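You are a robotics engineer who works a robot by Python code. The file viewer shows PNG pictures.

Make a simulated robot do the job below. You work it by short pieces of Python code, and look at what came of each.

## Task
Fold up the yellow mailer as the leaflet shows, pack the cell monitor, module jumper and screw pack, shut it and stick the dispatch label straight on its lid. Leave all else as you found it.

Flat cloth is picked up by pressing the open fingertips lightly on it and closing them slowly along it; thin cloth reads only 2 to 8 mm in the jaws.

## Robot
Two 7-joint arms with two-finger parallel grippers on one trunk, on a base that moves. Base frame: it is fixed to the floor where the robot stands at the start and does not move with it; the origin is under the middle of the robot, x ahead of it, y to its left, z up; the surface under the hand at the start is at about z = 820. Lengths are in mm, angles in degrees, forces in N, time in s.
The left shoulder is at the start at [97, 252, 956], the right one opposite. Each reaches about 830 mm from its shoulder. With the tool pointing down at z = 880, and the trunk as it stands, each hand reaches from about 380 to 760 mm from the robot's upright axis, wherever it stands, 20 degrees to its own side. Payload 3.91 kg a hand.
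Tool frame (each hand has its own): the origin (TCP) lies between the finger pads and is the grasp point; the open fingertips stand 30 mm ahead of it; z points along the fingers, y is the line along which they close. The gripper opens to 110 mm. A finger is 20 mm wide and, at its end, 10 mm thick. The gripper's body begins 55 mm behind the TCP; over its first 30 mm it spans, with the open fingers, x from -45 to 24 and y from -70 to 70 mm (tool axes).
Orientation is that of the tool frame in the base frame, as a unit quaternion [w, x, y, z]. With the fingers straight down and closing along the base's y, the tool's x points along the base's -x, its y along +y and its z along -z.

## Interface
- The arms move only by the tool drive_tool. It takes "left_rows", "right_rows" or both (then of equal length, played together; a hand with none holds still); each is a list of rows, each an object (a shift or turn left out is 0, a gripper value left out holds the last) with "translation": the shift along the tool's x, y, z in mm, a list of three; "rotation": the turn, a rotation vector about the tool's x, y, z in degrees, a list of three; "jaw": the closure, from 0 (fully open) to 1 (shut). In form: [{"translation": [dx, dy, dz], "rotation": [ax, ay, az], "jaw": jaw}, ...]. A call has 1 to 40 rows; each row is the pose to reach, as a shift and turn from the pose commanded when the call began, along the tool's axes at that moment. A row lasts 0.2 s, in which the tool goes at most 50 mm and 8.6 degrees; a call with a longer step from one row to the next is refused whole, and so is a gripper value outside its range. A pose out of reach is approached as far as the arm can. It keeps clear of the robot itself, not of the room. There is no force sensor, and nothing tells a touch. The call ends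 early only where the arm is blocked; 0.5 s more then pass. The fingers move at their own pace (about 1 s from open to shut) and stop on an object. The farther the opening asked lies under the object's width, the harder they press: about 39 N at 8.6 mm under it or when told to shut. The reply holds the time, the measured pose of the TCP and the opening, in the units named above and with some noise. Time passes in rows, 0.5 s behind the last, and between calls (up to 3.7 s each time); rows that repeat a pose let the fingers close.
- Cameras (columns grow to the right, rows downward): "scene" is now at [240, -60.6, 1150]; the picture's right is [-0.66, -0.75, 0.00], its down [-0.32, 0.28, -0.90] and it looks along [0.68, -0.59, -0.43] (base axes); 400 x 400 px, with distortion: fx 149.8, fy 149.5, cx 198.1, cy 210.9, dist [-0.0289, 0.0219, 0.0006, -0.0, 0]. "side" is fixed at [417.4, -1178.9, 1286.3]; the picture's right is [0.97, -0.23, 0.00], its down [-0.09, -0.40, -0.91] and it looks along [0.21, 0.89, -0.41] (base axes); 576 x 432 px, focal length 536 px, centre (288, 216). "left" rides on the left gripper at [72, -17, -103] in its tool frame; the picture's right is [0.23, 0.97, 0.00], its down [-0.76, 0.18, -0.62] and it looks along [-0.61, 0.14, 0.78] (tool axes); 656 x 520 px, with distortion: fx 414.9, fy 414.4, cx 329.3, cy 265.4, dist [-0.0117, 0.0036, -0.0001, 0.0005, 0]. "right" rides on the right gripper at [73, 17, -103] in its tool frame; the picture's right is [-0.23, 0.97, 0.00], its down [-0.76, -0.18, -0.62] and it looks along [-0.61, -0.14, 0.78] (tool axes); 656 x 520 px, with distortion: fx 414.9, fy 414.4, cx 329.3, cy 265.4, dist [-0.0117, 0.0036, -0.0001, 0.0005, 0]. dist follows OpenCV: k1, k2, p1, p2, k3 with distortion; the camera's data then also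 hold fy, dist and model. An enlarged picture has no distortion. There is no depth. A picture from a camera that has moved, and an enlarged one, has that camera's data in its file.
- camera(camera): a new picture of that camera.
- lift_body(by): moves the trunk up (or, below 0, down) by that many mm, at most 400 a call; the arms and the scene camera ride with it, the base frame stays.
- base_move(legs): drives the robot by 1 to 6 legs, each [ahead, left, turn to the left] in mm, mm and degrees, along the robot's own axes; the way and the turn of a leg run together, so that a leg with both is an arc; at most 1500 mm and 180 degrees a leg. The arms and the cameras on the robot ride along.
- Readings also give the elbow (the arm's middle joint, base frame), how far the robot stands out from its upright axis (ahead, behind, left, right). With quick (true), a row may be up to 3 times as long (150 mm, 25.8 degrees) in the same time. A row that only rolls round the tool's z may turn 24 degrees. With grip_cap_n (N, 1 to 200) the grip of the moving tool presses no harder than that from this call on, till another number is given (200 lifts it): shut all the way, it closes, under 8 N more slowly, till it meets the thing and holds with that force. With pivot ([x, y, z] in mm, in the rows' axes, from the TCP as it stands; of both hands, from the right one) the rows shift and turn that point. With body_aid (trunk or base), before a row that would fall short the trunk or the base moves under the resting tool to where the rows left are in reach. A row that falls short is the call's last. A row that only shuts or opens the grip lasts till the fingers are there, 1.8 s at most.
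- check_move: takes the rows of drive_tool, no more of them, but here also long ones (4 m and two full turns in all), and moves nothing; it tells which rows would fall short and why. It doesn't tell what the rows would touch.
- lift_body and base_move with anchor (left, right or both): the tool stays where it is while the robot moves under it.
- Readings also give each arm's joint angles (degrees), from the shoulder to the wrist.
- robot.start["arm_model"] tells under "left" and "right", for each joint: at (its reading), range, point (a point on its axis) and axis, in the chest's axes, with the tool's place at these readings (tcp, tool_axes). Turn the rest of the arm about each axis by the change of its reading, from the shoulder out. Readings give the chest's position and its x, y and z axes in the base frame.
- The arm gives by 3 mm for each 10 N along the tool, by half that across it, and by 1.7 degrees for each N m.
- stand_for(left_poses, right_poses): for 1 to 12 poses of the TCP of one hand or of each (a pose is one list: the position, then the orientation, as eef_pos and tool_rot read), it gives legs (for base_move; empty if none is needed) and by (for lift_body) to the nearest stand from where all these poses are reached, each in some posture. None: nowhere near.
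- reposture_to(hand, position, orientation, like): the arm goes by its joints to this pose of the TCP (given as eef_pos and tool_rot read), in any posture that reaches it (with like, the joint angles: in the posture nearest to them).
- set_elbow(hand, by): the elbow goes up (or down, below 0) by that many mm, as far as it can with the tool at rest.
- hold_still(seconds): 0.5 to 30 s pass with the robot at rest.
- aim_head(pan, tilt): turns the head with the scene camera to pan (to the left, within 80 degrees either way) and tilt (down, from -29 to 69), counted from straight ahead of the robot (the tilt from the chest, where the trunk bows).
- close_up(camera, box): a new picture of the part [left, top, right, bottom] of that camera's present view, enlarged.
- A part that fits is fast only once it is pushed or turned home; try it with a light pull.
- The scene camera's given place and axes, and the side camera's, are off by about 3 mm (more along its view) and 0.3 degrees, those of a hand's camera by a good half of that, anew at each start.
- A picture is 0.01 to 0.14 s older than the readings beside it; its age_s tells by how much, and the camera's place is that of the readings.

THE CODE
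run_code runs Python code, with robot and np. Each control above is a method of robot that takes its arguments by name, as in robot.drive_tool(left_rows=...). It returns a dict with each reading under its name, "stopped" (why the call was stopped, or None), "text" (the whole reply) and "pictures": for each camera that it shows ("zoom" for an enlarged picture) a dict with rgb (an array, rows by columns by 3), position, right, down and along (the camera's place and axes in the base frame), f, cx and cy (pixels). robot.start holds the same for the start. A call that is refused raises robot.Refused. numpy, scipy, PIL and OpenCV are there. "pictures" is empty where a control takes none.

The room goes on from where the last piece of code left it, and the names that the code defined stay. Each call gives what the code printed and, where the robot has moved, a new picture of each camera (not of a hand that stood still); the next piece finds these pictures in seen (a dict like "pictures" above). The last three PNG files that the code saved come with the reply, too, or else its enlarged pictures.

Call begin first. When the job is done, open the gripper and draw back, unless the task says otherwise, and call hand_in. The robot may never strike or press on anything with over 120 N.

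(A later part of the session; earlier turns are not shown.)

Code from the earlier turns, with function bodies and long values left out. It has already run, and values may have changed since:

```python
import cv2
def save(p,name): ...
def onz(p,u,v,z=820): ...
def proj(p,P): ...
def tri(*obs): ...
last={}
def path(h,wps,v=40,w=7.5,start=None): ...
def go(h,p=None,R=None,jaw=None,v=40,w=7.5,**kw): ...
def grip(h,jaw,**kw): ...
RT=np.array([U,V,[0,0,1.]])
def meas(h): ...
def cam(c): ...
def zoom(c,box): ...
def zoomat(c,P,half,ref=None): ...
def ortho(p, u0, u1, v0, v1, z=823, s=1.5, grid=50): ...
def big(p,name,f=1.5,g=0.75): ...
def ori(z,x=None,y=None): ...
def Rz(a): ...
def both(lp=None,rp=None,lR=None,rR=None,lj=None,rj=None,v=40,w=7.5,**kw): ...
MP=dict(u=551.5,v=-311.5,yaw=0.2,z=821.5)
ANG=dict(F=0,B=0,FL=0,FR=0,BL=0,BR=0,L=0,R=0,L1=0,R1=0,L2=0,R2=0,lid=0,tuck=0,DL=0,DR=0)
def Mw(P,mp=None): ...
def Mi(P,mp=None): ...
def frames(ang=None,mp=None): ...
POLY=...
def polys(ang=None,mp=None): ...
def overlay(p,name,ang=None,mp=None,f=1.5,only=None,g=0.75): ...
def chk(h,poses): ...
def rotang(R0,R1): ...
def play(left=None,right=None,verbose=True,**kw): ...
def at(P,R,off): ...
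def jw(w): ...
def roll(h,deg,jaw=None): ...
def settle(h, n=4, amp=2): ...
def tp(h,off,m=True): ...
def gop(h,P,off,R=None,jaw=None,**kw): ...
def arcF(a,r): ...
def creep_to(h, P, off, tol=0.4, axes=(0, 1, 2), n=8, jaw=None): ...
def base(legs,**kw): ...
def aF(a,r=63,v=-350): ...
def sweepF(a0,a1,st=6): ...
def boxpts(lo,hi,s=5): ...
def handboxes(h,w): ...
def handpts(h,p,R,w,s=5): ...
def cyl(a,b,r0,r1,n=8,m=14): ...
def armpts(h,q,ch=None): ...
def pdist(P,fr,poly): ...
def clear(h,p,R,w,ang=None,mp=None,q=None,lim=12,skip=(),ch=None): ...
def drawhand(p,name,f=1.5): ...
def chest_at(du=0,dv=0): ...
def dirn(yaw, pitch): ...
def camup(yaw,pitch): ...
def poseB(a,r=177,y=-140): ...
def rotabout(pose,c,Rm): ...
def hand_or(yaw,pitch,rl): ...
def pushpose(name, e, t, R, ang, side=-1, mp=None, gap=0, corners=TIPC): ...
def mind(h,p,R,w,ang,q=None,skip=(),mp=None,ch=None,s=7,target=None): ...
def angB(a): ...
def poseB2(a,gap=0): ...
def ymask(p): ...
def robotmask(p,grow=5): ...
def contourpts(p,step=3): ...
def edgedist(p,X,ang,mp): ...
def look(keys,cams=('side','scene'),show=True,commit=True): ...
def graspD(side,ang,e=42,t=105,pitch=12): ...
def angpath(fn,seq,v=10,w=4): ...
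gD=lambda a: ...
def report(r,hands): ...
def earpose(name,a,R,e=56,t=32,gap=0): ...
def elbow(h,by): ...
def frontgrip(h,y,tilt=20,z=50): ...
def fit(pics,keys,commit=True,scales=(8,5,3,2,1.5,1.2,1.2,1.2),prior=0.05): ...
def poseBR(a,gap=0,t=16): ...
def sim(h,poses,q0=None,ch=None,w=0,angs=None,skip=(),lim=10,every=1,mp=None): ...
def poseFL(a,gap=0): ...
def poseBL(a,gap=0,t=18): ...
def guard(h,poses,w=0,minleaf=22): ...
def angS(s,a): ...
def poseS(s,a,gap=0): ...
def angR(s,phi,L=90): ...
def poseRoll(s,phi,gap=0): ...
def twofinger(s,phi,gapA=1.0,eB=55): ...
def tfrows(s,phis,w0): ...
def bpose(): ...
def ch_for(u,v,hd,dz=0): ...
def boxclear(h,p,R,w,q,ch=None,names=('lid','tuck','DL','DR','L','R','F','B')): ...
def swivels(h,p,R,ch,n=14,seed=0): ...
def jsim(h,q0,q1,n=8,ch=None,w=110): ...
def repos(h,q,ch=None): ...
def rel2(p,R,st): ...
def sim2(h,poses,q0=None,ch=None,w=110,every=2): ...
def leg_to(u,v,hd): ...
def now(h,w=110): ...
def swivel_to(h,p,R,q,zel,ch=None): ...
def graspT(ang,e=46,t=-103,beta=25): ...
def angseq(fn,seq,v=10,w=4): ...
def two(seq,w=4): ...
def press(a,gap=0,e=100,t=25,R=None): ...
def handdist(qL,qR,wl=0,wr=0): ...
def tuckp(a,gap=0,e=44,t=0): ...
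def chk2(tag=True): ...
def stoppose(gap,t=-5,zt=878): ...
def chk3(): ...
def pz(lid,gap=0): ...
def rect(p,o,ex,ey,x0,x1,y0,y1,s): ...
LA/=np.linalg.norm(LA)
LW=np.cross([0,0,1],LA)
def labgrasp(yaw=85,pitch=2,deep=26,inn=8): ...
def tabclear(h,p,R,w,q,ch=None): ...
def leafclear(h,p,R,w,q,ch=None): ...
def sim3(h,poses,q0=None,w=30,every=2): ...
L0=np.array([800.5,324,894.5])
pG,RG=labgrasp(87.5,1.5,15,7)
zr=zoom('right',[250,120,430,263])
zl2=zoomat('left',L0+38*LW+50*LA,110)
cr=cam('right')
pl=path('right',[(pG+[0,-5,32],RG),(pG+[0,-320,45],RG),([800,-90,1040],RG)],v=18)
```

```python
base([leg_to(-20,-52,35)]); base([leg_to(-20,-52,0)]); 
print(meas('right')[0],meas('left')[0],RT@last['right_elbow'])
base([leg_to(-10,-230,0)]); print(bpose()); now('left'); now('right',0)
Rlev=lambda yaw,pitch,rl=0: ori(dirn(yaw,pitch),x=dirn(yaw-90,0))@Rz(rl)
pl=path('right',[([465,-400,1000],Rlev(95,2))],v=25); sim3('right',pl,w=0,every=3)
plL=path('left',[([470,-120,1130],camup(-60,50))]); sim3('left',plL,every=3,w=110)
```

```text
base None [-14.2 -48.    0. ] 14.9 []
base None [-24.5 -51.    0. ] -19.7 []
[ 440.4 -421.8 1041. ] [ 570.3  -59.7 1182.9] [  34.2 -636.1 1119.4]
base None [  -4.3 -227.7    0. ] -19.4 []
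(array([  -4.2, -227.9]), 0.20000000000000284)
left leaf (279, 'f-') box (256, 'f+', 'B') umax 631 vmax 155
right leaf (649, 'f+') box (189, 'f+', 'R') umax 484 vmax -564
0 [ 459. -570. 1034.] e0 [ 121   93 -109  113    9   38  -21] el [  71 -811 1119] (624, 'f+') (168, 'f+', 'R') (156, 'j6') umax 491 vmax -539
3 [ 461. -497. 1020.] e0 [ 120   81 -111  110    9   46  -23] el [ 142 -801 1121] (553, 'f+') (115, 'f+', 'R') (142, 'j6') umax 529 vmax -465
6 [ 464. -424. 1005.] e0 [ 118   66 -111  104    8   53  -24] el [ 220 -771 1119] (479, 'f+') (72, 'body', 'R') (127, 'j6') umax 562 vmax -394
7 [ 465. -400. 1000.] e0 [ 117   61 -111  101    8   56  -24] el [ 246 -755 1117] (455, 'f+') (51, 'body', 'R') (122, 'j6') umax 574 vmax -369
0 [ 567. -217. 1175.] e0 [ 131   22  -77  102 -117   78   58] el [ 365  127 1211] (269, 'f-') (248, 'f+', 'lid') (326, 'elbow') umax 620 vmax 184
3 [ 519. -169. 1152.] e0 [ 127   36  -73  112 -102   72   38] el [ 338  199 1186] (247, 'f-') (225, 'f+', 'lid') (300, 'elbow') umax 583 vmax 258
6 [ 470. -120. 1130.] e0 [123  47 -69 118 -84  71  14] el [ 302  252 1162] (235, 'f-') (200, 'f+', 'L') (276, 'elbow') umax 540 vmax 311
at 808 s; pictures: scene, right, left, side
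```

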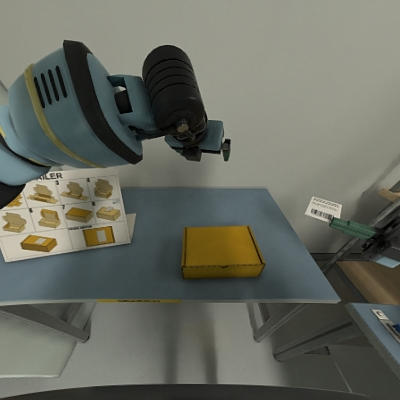

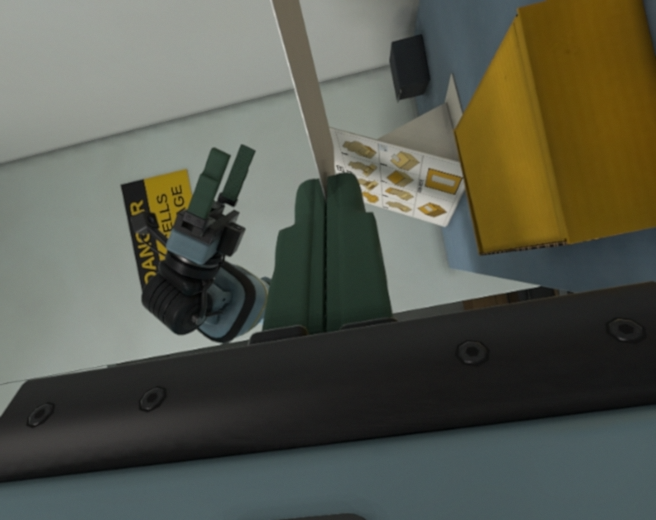

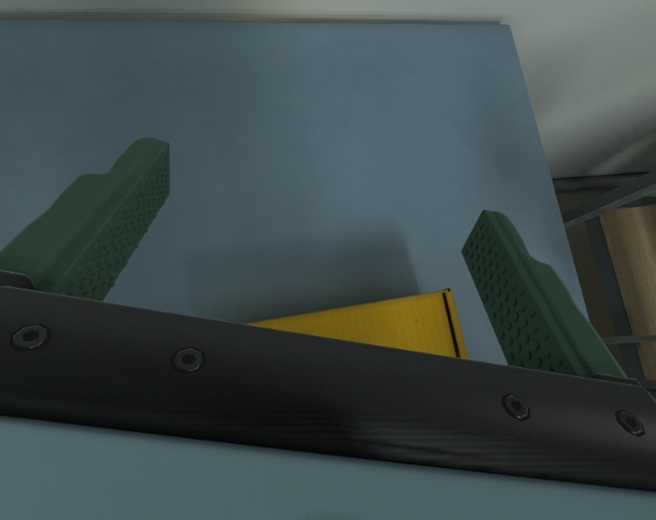

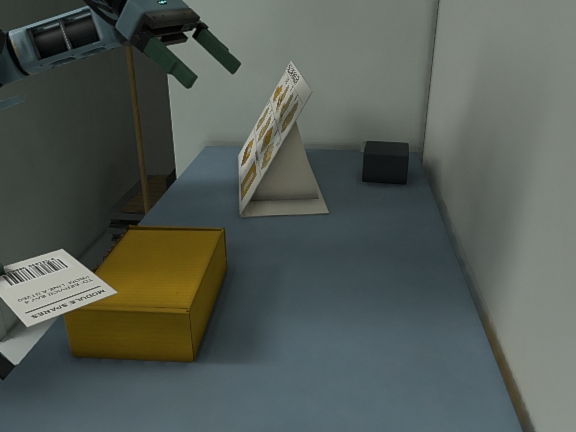

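```python
import inspect
print(meas('left'), meas('right'))
print(MP, ANG)
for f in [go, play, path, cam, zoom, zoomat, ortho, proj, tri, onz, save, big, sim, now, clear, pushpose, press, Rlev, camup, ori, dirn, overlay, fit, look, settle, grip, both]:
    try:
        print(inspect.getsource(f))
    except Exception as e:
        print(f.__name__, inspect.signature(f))
```

```text
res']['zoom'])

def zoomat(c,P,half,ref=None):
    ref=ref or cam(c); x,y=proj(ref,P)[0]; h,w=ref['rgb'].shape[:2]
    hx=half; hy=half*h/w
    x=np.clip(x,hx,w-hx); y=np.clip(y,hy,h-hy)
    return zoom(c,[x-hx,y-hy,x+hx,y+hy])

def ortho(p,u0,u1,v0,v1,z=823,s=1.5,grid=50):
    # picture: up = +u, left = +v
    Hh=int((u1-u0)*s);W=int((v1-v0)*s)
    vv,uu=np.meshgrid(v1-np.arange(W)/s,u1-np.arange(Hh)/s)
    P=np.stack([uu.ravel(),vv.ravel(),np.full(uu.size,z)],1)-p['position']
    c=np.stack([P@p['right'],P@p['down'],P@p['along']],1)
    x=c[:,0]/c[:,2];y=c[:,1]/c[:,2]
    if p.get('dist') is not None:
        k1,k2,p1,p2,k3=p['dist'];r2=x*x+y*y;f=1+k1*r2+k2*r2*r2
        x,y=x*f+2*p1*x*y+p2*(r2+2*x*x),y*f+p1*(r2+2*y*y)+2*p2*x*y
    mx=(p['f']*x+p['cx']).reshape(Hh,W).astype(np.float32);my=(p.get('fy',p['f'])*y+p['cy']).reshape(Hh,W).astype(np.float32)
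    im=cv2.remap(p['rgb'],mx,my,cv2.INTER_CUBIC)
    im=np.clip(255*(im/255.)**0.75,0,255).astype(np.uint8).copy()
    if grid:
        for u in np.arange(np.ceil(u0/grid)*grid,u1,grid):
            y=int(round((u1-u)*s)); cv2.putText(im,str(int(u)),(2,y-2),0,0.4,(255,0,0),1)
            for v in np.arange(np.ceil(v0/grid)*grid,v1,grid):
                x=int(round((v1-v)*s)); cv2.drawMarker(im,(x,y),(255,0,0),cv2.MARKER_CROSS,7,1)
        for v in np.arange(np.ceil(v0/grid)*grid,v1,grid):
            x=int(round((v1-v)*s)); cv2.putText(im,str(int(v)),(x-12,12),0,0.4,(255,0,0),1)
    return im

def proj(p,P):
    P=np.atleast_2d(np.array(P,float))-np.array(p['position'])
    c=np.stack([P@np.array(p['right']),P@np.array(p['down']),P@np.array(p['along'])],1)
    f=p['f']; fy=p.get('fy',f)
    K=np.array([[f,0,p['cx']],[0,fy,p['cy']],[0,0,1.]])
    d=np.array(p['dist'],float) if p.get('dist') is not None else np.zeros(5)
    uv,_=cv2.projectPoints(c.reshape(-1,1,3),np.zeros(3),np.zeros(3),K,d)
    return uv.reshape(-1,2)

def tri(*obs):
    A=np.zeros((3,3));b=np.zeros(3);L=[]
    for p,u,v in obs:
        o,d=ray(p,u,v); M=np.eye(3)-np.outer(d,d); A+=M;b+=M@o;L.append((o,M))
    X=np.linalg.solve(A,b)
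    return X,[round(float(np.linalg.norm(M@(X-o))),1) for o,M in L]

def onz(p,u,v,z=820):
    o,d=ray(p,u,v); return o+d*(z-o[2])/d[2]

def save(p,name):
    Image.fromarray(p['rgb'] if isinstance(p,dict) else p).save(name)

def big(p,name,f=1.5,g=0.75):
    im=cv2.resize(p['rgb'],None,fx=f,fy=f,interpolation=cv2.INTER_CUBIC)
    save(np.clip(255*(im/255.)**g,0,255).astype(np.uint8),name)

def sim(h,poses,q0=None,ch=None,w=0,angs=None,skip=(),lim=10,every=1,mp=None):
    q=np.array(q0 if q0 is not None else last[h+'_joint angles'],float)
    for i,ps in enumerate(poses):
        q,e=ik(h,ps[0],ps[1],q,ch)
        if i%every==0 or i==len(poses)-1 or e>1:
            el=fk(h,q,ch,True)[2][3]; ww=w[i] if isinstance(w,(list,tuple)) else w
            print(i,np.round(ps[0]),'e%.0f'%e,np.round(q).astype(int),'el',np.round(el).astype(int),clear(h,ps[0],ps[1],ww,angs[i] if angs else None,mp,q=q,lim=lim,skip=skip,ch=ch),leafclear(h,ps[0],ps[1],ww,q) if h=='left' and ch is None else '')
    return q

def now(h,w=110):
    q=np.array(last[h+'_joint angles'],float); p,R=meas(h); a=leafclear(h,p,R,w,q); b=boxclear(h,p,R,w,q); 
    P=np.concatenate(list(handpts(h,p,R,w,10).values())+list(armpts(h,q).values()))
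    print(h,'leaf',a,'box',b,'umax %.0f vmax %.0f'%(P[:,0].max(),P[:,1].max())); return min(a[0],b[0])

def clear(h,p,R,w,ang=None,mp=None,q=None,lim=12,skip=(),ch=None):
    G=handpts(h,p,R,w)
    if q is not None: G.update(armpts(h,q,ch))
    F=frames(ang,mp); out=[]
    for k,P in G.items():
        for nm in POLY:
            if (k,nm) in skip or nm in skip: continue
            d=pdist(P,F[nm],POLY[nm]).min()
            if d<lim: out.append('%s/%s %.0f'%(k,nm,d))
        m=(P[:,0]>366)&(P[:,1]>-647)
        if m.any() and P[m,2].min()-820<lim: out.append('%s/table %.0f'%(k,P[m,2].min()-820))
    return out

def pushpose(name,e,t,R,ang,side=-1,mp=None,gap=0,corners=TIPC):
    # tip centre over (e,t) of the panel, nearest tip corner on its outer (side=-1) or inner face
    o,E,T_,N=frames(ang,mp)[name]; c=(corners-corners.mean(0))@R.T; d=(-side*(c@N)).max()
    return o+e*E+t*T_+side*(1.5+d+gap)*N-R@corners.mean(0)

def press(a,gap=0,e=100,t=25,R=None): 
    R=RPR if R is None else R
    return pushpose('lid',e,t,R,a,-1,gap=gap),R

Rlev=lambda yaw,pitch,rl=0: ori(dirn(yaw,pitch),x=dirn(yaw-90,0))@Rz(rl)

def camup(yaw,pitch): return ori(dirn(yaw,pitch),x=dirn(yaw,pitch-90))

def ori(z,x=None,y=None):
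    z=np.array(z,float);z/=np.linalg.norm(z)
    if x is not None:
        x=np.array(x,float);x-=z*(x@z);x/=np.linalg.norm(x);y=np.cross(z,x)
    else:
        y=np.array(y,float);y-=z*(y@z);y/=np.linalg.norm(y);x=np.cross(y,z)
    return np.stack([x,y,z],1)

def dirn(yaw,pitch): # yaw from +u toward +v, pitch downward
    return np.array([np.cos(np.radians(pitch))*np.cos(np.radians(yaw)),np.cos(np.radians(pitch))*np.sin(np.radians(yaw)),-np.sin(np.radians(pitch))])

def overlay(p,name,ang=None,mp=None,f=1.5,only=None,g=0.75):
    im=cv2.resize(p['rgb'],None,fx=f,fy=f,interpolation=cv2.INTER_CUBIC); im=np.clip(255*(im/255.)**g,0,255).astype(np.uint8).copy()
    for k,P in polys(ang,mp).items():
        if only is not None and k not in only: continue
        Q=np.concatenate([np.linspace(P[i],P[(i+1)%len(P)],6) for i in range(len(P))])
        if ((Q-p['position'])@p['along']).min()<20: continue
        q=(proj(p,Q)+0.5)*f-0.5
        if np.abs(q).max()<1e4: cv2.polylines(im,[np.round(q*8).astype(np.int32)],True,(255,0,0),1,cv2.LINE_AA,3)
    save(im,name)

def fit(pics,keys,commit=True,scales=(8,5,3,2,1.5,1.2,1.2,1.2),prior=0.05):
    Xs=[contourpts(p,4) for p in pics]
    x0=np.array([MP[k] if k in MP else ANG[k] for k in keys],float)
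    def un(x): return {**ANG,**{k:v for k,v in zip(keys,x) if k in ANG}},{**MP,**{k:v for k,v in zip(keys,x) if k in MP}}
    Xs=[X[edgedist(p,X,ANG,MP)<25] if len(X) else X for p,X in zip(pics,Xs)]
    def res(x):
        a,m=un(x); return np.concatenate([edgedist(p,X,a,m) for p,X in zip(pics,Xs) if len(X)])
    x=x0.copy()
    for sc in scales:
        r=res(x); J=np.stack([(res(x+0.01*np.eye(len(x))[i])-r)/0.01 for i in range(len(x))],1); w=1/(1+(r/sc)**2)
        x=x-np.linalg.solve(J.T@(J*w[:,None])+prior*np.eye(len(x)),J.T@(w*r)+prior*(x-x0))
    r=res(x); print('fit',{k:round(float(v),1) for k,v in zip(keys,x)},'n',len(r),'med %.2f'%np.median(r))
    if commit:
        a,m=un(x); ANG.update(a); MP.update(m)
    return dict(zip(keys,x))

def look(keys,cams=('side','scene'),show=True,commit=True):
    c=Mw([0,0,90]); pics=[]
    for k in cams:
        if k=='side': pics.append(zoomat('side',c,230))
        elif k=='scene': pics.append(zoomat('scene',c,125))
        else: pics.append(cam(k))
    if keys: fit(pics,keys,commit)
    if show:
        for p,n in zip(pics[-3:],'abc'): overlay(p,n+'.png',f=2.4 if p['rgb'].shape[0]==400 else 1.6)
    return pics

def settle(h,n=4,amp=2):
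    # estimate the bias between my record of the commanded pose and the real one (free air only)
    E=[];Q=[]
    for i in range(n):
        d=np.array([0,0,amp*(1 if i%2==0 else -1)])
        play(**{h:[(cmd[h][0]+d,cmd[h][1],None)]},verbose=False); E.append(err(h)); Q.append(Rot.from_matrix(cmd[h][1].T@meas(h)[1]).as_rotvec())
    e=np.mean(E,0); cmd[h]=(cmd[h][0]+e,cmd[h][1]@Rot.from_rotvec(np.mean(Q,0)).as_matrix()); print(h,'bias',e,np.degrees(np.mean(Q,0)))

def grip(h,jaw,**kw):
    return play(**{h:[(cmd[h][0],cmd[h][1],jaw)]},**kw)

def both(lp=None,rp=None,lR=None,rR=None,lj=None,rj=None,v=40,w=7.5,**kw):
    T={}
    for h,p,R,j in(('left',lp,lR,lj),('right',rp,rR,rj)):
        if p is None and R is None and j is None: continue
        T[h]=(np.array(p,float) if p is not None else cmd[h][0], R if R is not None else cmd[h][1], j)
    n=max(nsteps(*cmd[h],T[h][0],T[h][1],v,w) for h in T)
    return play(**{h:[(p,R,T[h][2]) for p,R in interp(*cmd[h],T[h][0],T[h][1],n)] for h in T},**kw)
at 808 s; pictures: none, as the robot has not moved
```

```python
np.set_printoptions(precision=2,suppress=True)
print(meas('left'), meas('right'))
print(MP, ANG)
big(cam('side'),'a.png',1.8); big(cam('right'),'b.png',1.5); big(cam('left'),'c.png',1.5)
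```

```text
(array([ 583.72, -233.41, 1182.3 ]), array([[ 0.59, -0.28,  0.76],
       [-0.18, -0.96, -0.22],
       [ 0.79, -0.  , -0.62]])) (array([ 457.61, -594.12, 1039.2 ]), array([[ 0.8 , -0.02,  0.6 ],
       [-0.6 , -0.02,  0.8 ],
       [-0.  , -1.  , -0.03]]))
{'u': np.float64(513.9477895739587), 'v': np.float64(-295.49439454057597), 'yaw': np.float64(2.2452622592642477), 'z': 821.5} {'F': np.float64(90.32413154431916), 'B': 91, 'FL': 89, 'FR': 90, 'BL': 90, 'BR': 90, 'L': 89, 'R': 89, 'L1': 91, 'R1': 91, 'L2': 89, 'R2': 89, 'lid': 90.2, 'tuck': 90, 'DL': 89, 'DR': 89}
at 808 s; pictures: a.png, b.png, c.png
```

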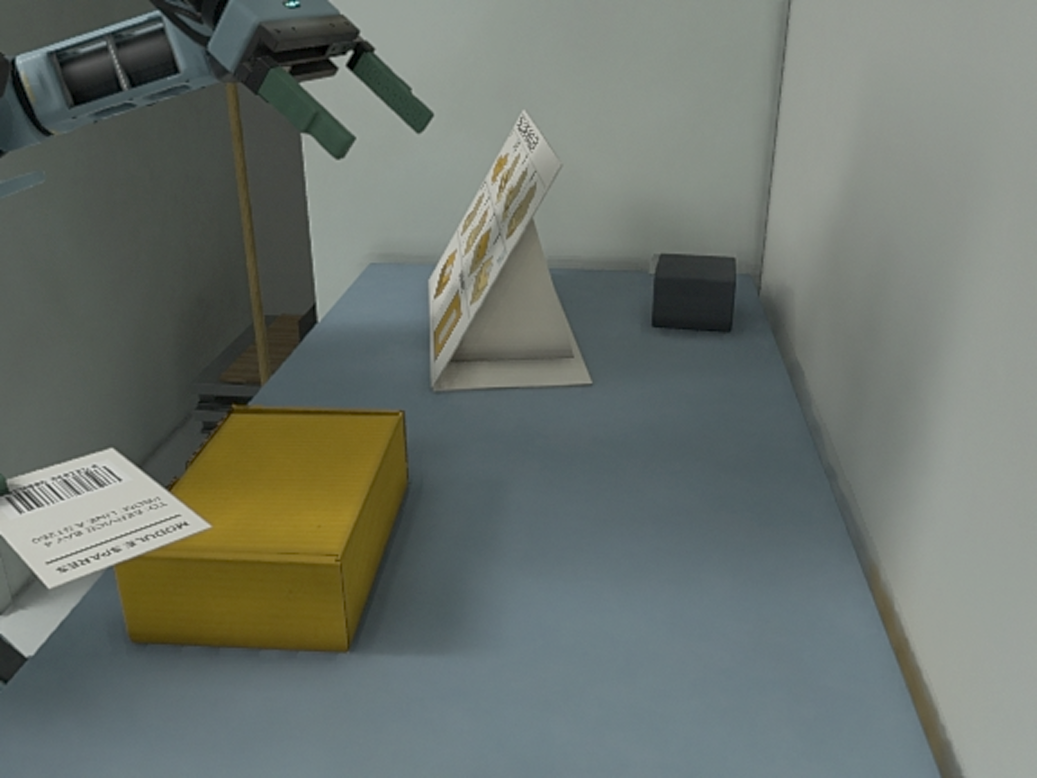

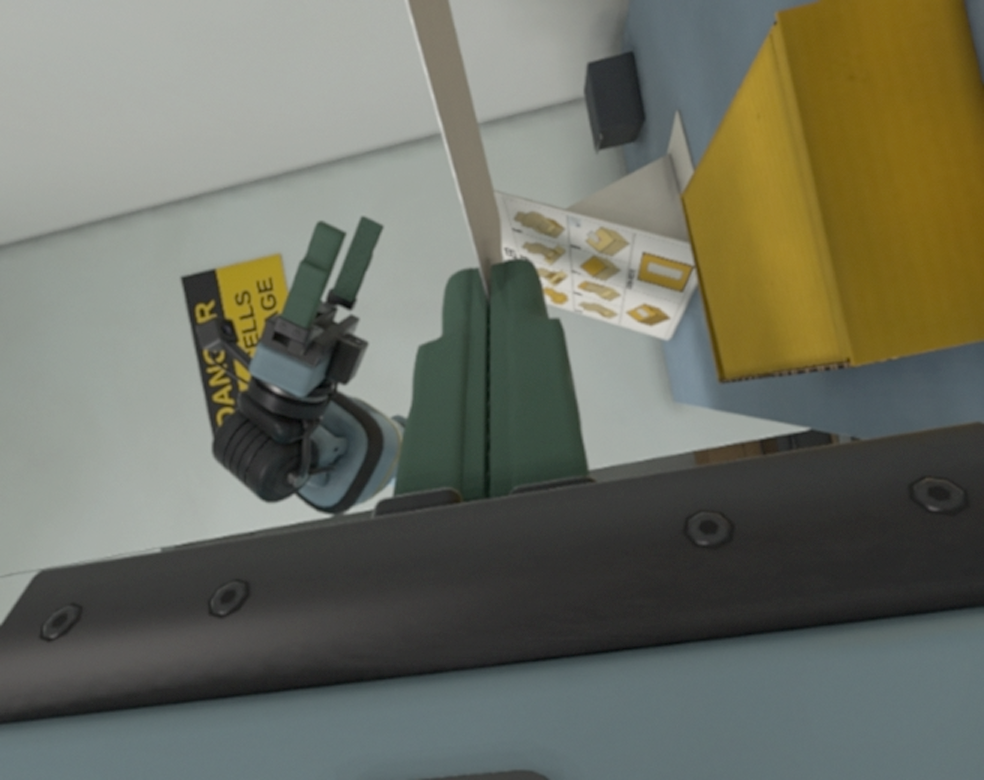

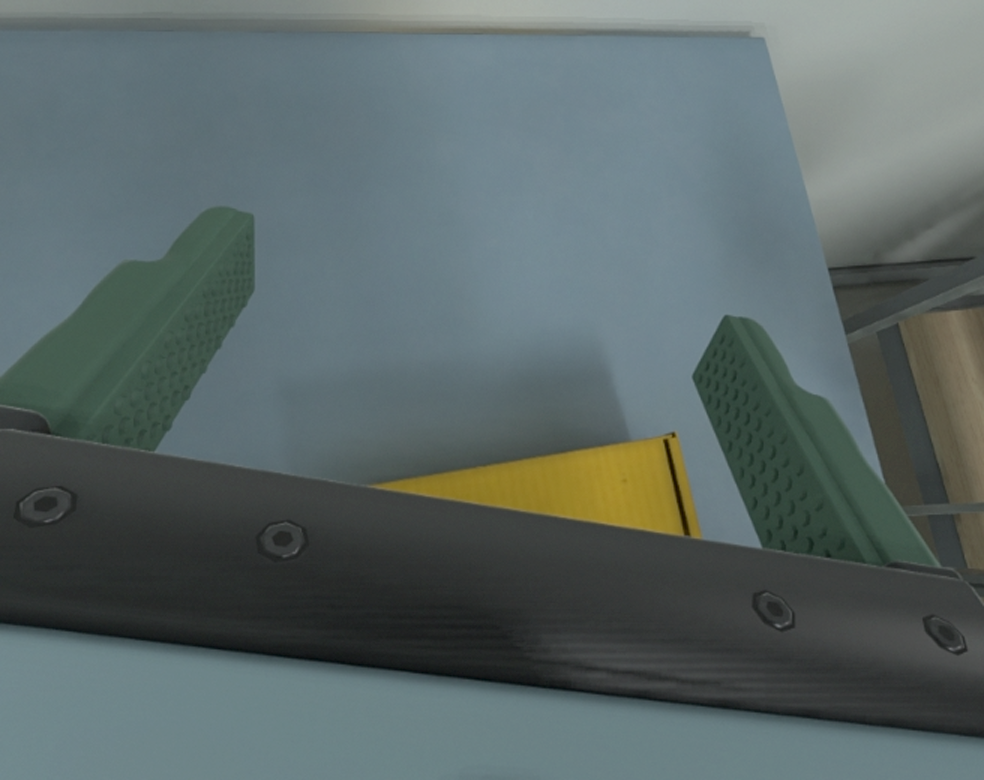

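```python
n=max(len(pl),len(plL))
# left first (moves away to the left), then right
play(left=plL)
play(right=pl)
pL=cam('left'); pS=zoomat('side',np.array([510,-340,950.]),130); pC=zoomat('scene',np.array([510,-330,950.]),110)
big(pL,'a.png',1.6); big(pS,'b.png',1.6); big(pC,'c.png',2.4)
print(meas('right'),last['right_joint angles'],last['left_joint angles'])
```

```text
left pos [ 470.8 -119.5 1131.4] err [0.8 0.5 1.4] ang 0.3 w 110.0 j [122  47 -68 117 -84  72  14] el [ 302  251 1160]
right pos [ 466.  -400.7  999.7] err [ 1.  -0.7 -0.3] ang 0.1 w 0.0 j [ 118   62 -111  102    8   56  -24] el [ 245 -755 1116]
(array([ 466.01, -400.69,  999.7 ]), array([[ 1.  ,  0.  , -0.09],
       [ 0.09, -0.04,  1.  ],
       [ 0.  , -1.  , -0.04]])) [118.5, 61.5, -111.3, 101.6, 7.8, 55.6, -23.5] [122.9, 46.7, -67.8, 117.0, -83.5, 72.0, 13.7]
at 813 s; pictures: scene, right, left, side, a.png, b.png, c.png
```

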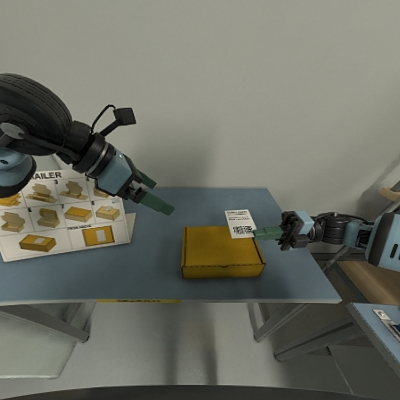

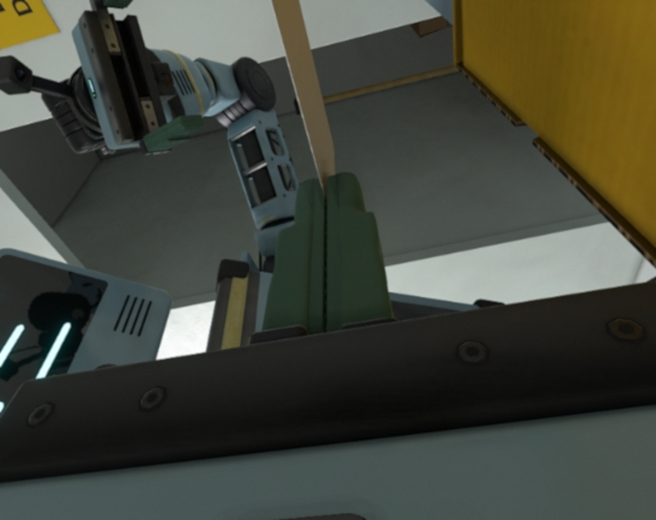

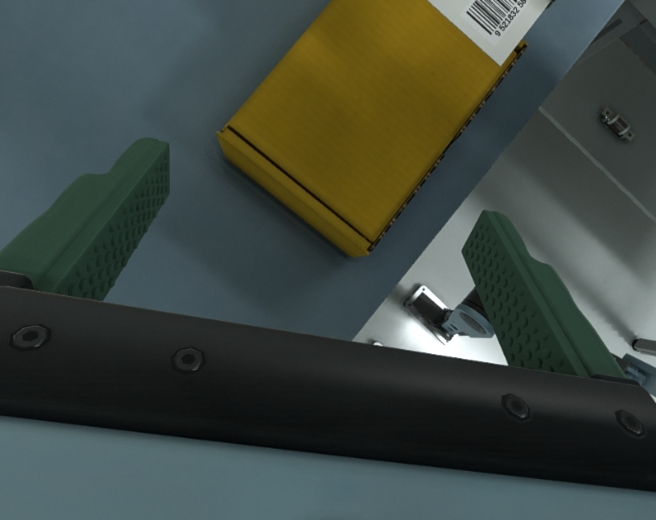

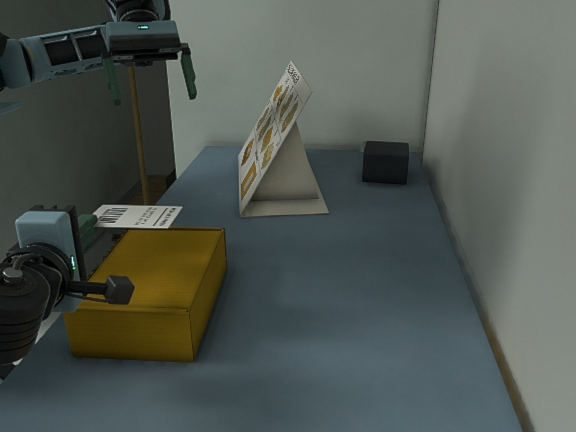

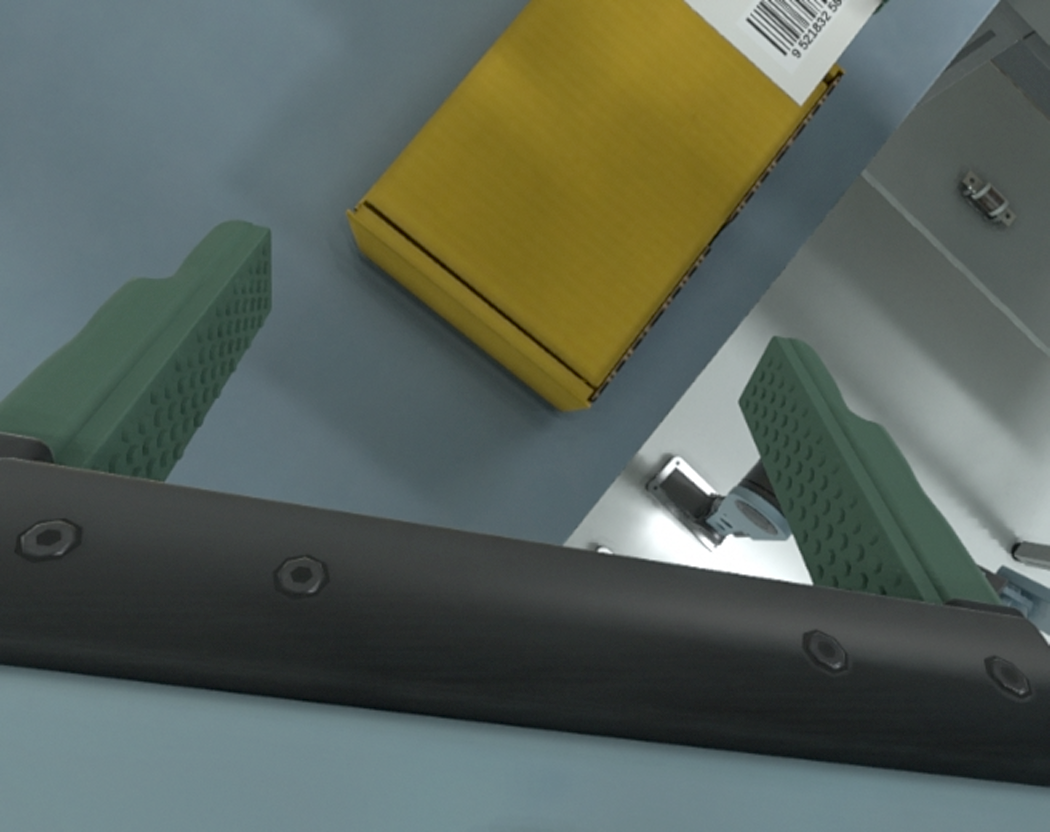

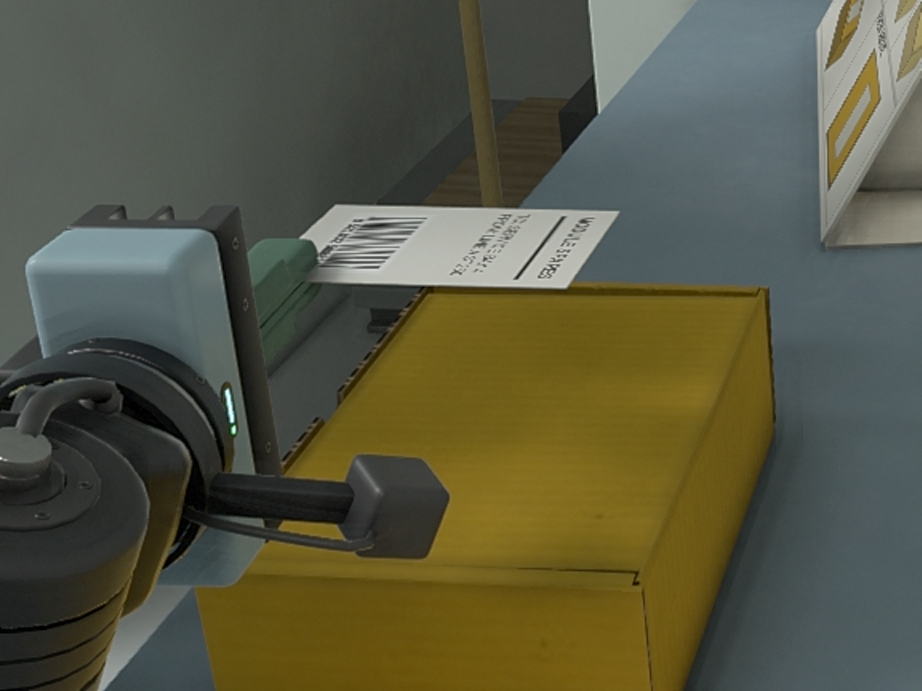

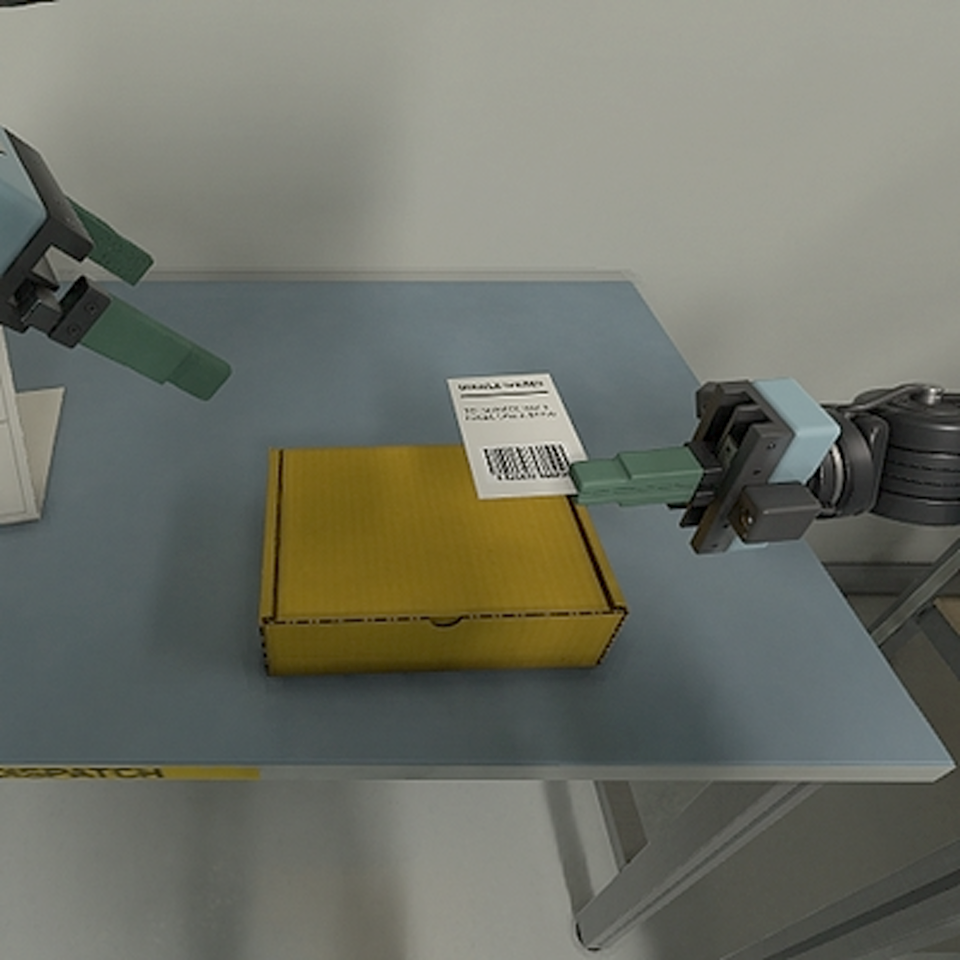

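```python
z1=zoom('scene',[60,205,130,275]); big(z1,'a.png',2.4)
z2=zoom('scene',[0,165,135,300]); big(z2,'b.png',2.4)
```

```text
at 813 s; pictures: a.png, b.png
```

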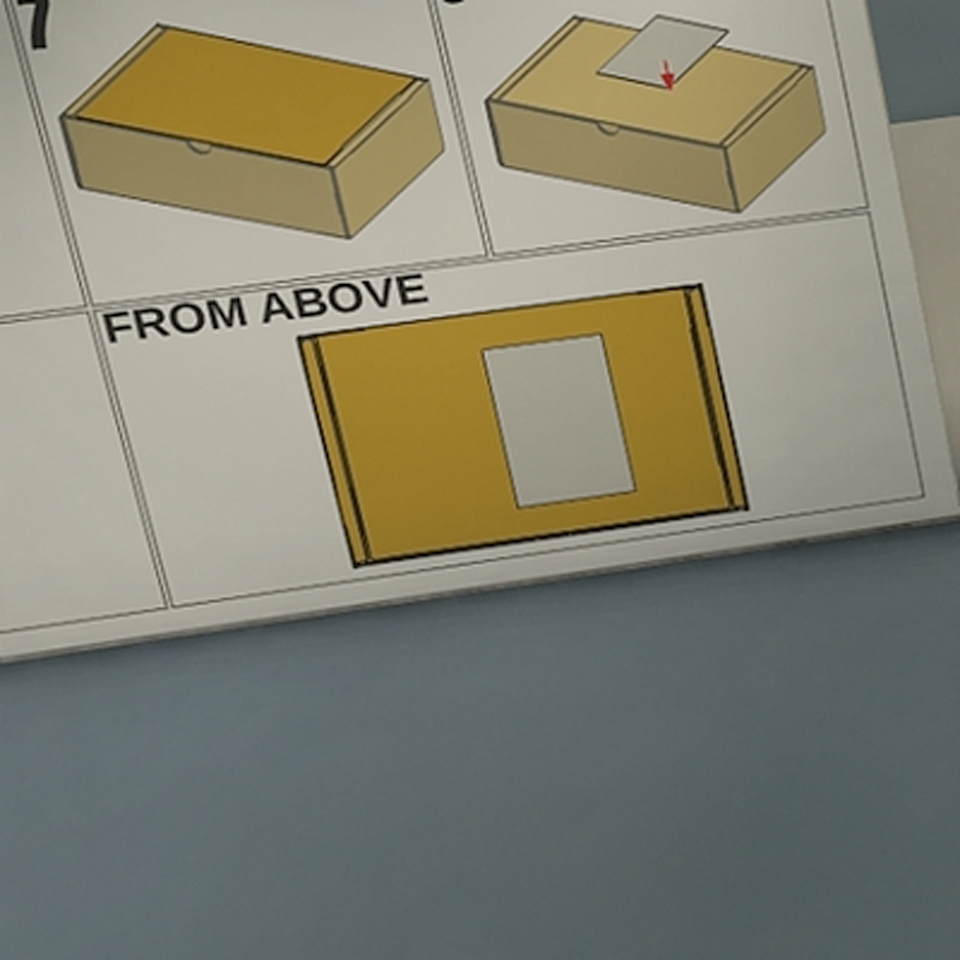

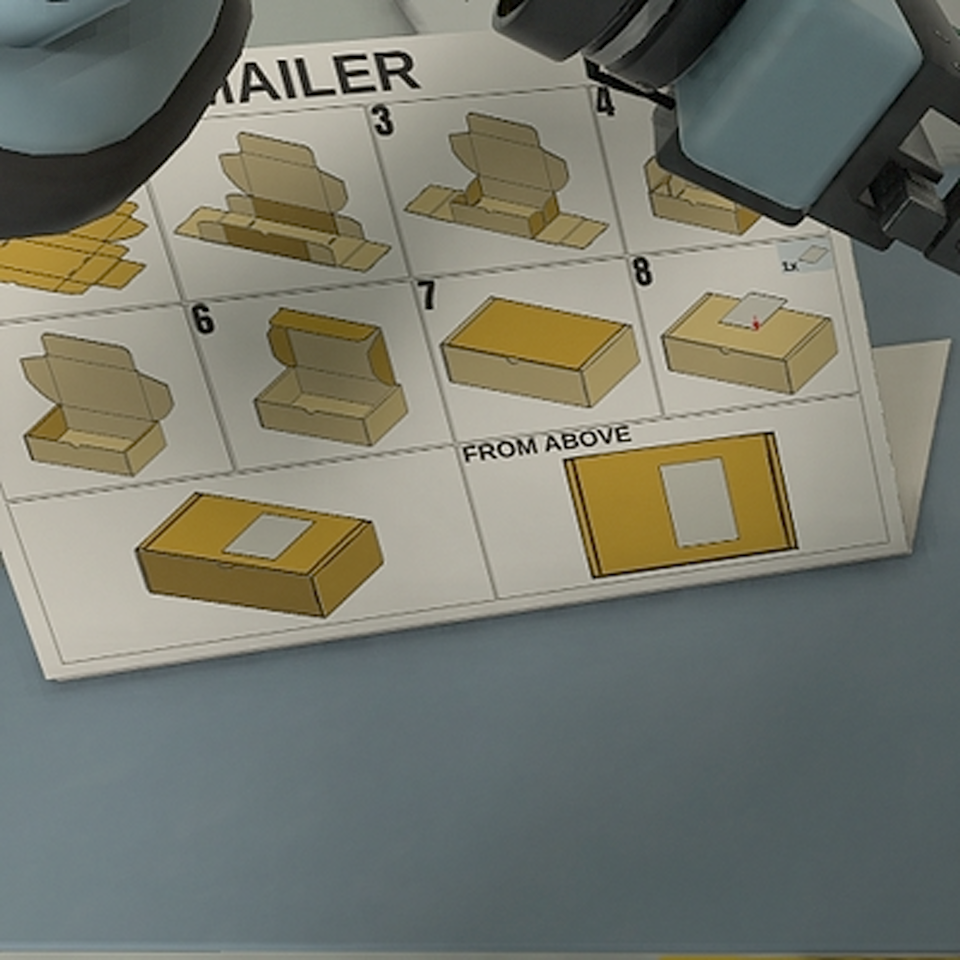

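```python
src=np.float32([[297,337],[704,284],[748,509],[354,567]]); dst=np.float32([[83,127.5],[83,-127.5],[-83,-127.5],[-83,127.5]])
Hm=cv2.getPerspectiveTransform(src,dst)
q=cv2.perspectiveTransform(np.float32([[[482,350],[603,334],[636,491],[518,508]]]),Hm)[0]; print(q,q.mean(0))
# label corners: side zoom (1.6x), scene zoom (2.4x)
def up(x,f): return (np.array(x,float)+0.5)/f-0.5
S={'FL':(335,205),'BL':(620,211),'BR':(568,289)}
C={'FL':(479,498),'BL':(447,379),'BR':(551,373.5)}
p,R=meas('right')
for k in S:
    X,e=tri((pS,*up(S[k],1.6)),(pC,*up(C[k],2.4))); print(k,X,e,R.T@(X-p))
X,e=tri((pS,*up(S['FL'],1.6)),(pL,*up((801,105),1.6))); print('FL side/left',X,e,R.T@(X-p))
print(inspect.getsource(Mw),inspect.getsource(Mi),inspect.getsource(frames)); print(POLY['lid'],POLY['B'],POLY['R'],POLY['R1'])
```

```text
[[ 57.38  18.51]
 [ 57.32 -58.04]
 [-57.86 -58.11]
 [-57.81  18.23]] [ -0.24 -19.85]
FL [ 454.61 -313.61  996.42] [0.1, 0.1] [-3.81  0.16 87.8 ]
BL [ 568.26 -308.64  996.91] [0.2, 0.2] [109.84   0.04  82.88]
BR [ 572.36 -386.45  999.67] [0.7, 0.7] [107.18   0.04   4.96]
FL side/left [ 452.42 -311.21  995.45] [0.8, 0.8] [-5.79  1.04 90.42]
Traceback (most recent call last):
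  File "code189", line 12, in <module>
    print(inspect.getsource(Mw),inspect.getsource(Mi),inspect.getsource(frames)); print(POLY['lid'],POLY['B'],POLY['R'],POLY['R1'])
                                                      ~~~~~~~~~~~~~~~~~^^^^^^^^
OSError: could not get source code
at 813 s; pictures: none, as the robot has not moved
```

```python
F=frames(None,None); o,E,T_,N=F['lid']; print(o,E,T_,N); print(POLY['lid']); print(Mi(o), Mi(o+E*POLY['lid'][:,0].max()) if hasattr(POLY['lid'],'shape') else '')
LB=dict(ang=-2.5,c=np.array([51.5,0.2,47.2]))
LW,LL=76.2,114.7
def labtool():
    a=np.radians(LB['ang']); A=np.array([np.cos(a),0,np.sin(a)]); B=np.array([-np.sin(a),0,np.cos(a)]); return np.stack([A,B,np.cross(A,B)],1)
def labcorn(p,R):
    M=R@labtool(); c=p+R@LB['c']
    return {k:c+M[:,0]*sx*LL/2+M[:,1]*sy*LW/2 for k,(sx,sy) in dict(FL=(-1,1),BL=(1,1),BR=(1,-1),FR=(-1,-1)).items()}
def lidz(x): return 898.0+x*np.tan(np.radians(1.3))
def lidpt(x,y,h=0):
    P=np.array(Mw([x,y,0]),float); P[2]=lidz(x)+h; return P
def place(pitch,h=0,x=0,y=-20,dyaw=0):
    A=dirn(MP['yaw']+dyaw,-1.3); B0=dirn(MP['yaw']+dyaw+90,0); Nn=np.cross(A,B0)
    B=B0*np.cos(np.radians(pitch))-Nn*np.sin(np.radians(pitch))
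    M=np.stack([A,B,np.cross(A,B)],1); R=M@labtool().T
    c=lidpt(x,y+LW/2,h+0.3)-B*LW/2
    return c-R@LB['c'],R
for pit in (12,15,18):
    p,R=place(pit); print(pit,p,R[:,2],R[:,0]); 
    G=handpts('right',p,R,0,2); 
    for k in G:
        Q=np.array([Mi(x) for x in G[k][G[k][:,2]<901]]) if (G[k][:,2]<901).any() else None
        print('  ',k,'zmin %.1f'%G[k][:,2].min(), 'ymax below top %.1f'%Q[:,1].max() if Q is not None else '')
p,R=place(15,25); p=p+[0,-8,0]
pr=path('right',[(p,R),place(15,0)]); sim('right',pr,lim=8)
```

```text
[ 594.04 -292.35  898.49] [-1.   -0.04 -0.02] [-0.04  1.    0.  ] [ 0.02  0.   -1.  ]
[(0, -114.5), (161, -114.5), (161, 114.5), (0, 114.5)]
[80.16 -0.   76.99] 
12 [ 466.83 -364.84  915.56] [-0.08  0.97 -0.21] [1.   0.08 0.01]
   f+ zmin 899.4 ymax below top -39.8
   f- zmin 909.2 
   body zmin 868.0 ymax below top -126.0
   cam zmin 900.3 ymax below top -164.8
   wrist zmin 899.4 ymax below top -174.4
15 [ 466.69 -363.77  920.01] [-0.08  0.96 -0.26] [1.   0.08 0.01]
   f+ zmin 902.5 
   f- zmin 912.1 
   body zmin 876.1 ymax below top -127.5
   cam zmin 909.9 
   wrist zmin 909.6 
18 [ 466.54 -362.46  924.4 ] [-0.07  0.95 -0.31] [1.   0.08 0.01]
   f+ zmin 905.5 
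   f- zmin 915.0 
   body zmin 884.2 ymax below top -129.9
   cam zmin 919.5 
   wrist zmin 919.8 
0 [ 466. -386.  973.] e0 [ 120   59 -114  102    3   51  -22] el [ 256 -748 1118] [] 
1 [ 467. -372.  945.] e0 [ 121   56 -117  103   -1   45  -20] el [ 269 -739 1122] [] 
2 [ 467. -364.  920.] e0 [ 117   54 -116  101   -1   44  -23] el [ 277 -731 1109] ['f+/lid 5', 'body/FR 6', 'body/R -1', 'body/R1 -1', 'body/R2 6']
at 813 s; pictures: none, as the robot has not moved
```

```python
p,R=place(19,25,y=-24)
pr=path('right',[(p,R)],v=25); sim('right',pr,lim=8)
# observer pose for left
def obs(target,R,dist,px=(330,150)):
    rt=np.array([0.23,0.97,0.0]);dn=np.array([-0.76,0.18,-0.62]);al=np.array([-0.61,0.14,0.78])
    d=al+rt*(px[0]-329)/415+dn*(px[1]-265)/415; d/=np.linalg.norm(d)
    return np.array(target)-R@(np.array([72,-17,-103.])+dist*d)
for yaw,pit in ((-60,45),(-45,40),(-70,45)):
    RL=camup(yaw,pit); pLo=obs(lidpt(0,-10),RL,340); print(yaw,pit,pLo)
    pl_=path('left',[(pLo,RL)]); qL=sim('left',pl_,w=110,every=10)
```

```text
0 [ 466. -389.  984.] e0 [ 120   60 -114  102    4   51  -21] el [ 253 -751 1121] [] 
1 [ 466. -377.  967.] e0 [ 123   58 -116  103   -1   47  -18] el [ 261 -744 1128] [] 
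2 [ 467. -366.  951.] e0 [ 125   55 -119  104   -5   43  -15] el [ 272 -736 1136] [] 
-60 45 [ 472.7  -206.68 1087.65]
0 [ 471. -149. 1116.] e0 [122  43 -70 118 -88  69  18] el [ 317  236 1152] [] (248, 'f-')
2 [ 473. -207. 1088.] e0 [119  36 -73 118 -99  63  26] el [ 343  200 1139] [] (257, 'elbow')
-45 40 [ 437.14 -209.43 1077.66]
0 [ 459. -150. 1113.] e0 [122  45 -71 124 -94  68  27] el [ 312  241 1155] [] (254, 'f-')
2 [ 437. -209. 1078.] e0 [ 121   36  -77  132 -119   69   57] el [ 344  197 1145] [] (259, 'elbow')
-70 45 [ 490.49 -200.95 1087.65]
0 [ 477. -147. 1116.] e0 [121  43 -69 116 -86  69  12] el [ 317  236 1148] [] (245, 'f-')
2 [ 490. -201. 1088.] e0 [116  36 -71 111 -89  63   6] el [ 343  201 1127] [] (251, 'elbow')
at 813 s; pictures: none, as the robot has not moved
```

```python
p,R=place(19,25,y=-24)
play(right=path('right',[(p,R)],v=20))
RL=camup(-70,45); pLo=obs(lidpt(0,-10),RL,340)
go('left',pLo,RL,v=30)
pL=cam('left'); pS=zoomat('side',np.array([510,-350,900.]),110); pC=zoomat('scene',np.array([490,-340,910.]),75)
big(pL,'a.png',1.6); big(pS,'b.png',1.6); big(pC,'c.png',2.4)
```

```text
right pos [ 465.5 -365.1  952.9] err [-1.1  0.9  2.1] ang 0.3 w 0.0 j [ 125   55 -119  104   -5   43  -15] el [ 272 -736 1140]
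left pos [ 491.2 -202.6 1087.2] err [ 0.7 -1.6 -0.5] ang 0.3 w 110.0 j [117  36 -72 111 -88  62   6] el [ 345  203 1132]
at 816 s; pictures: scene, right, left, side, a.png, b.png, c.png
```

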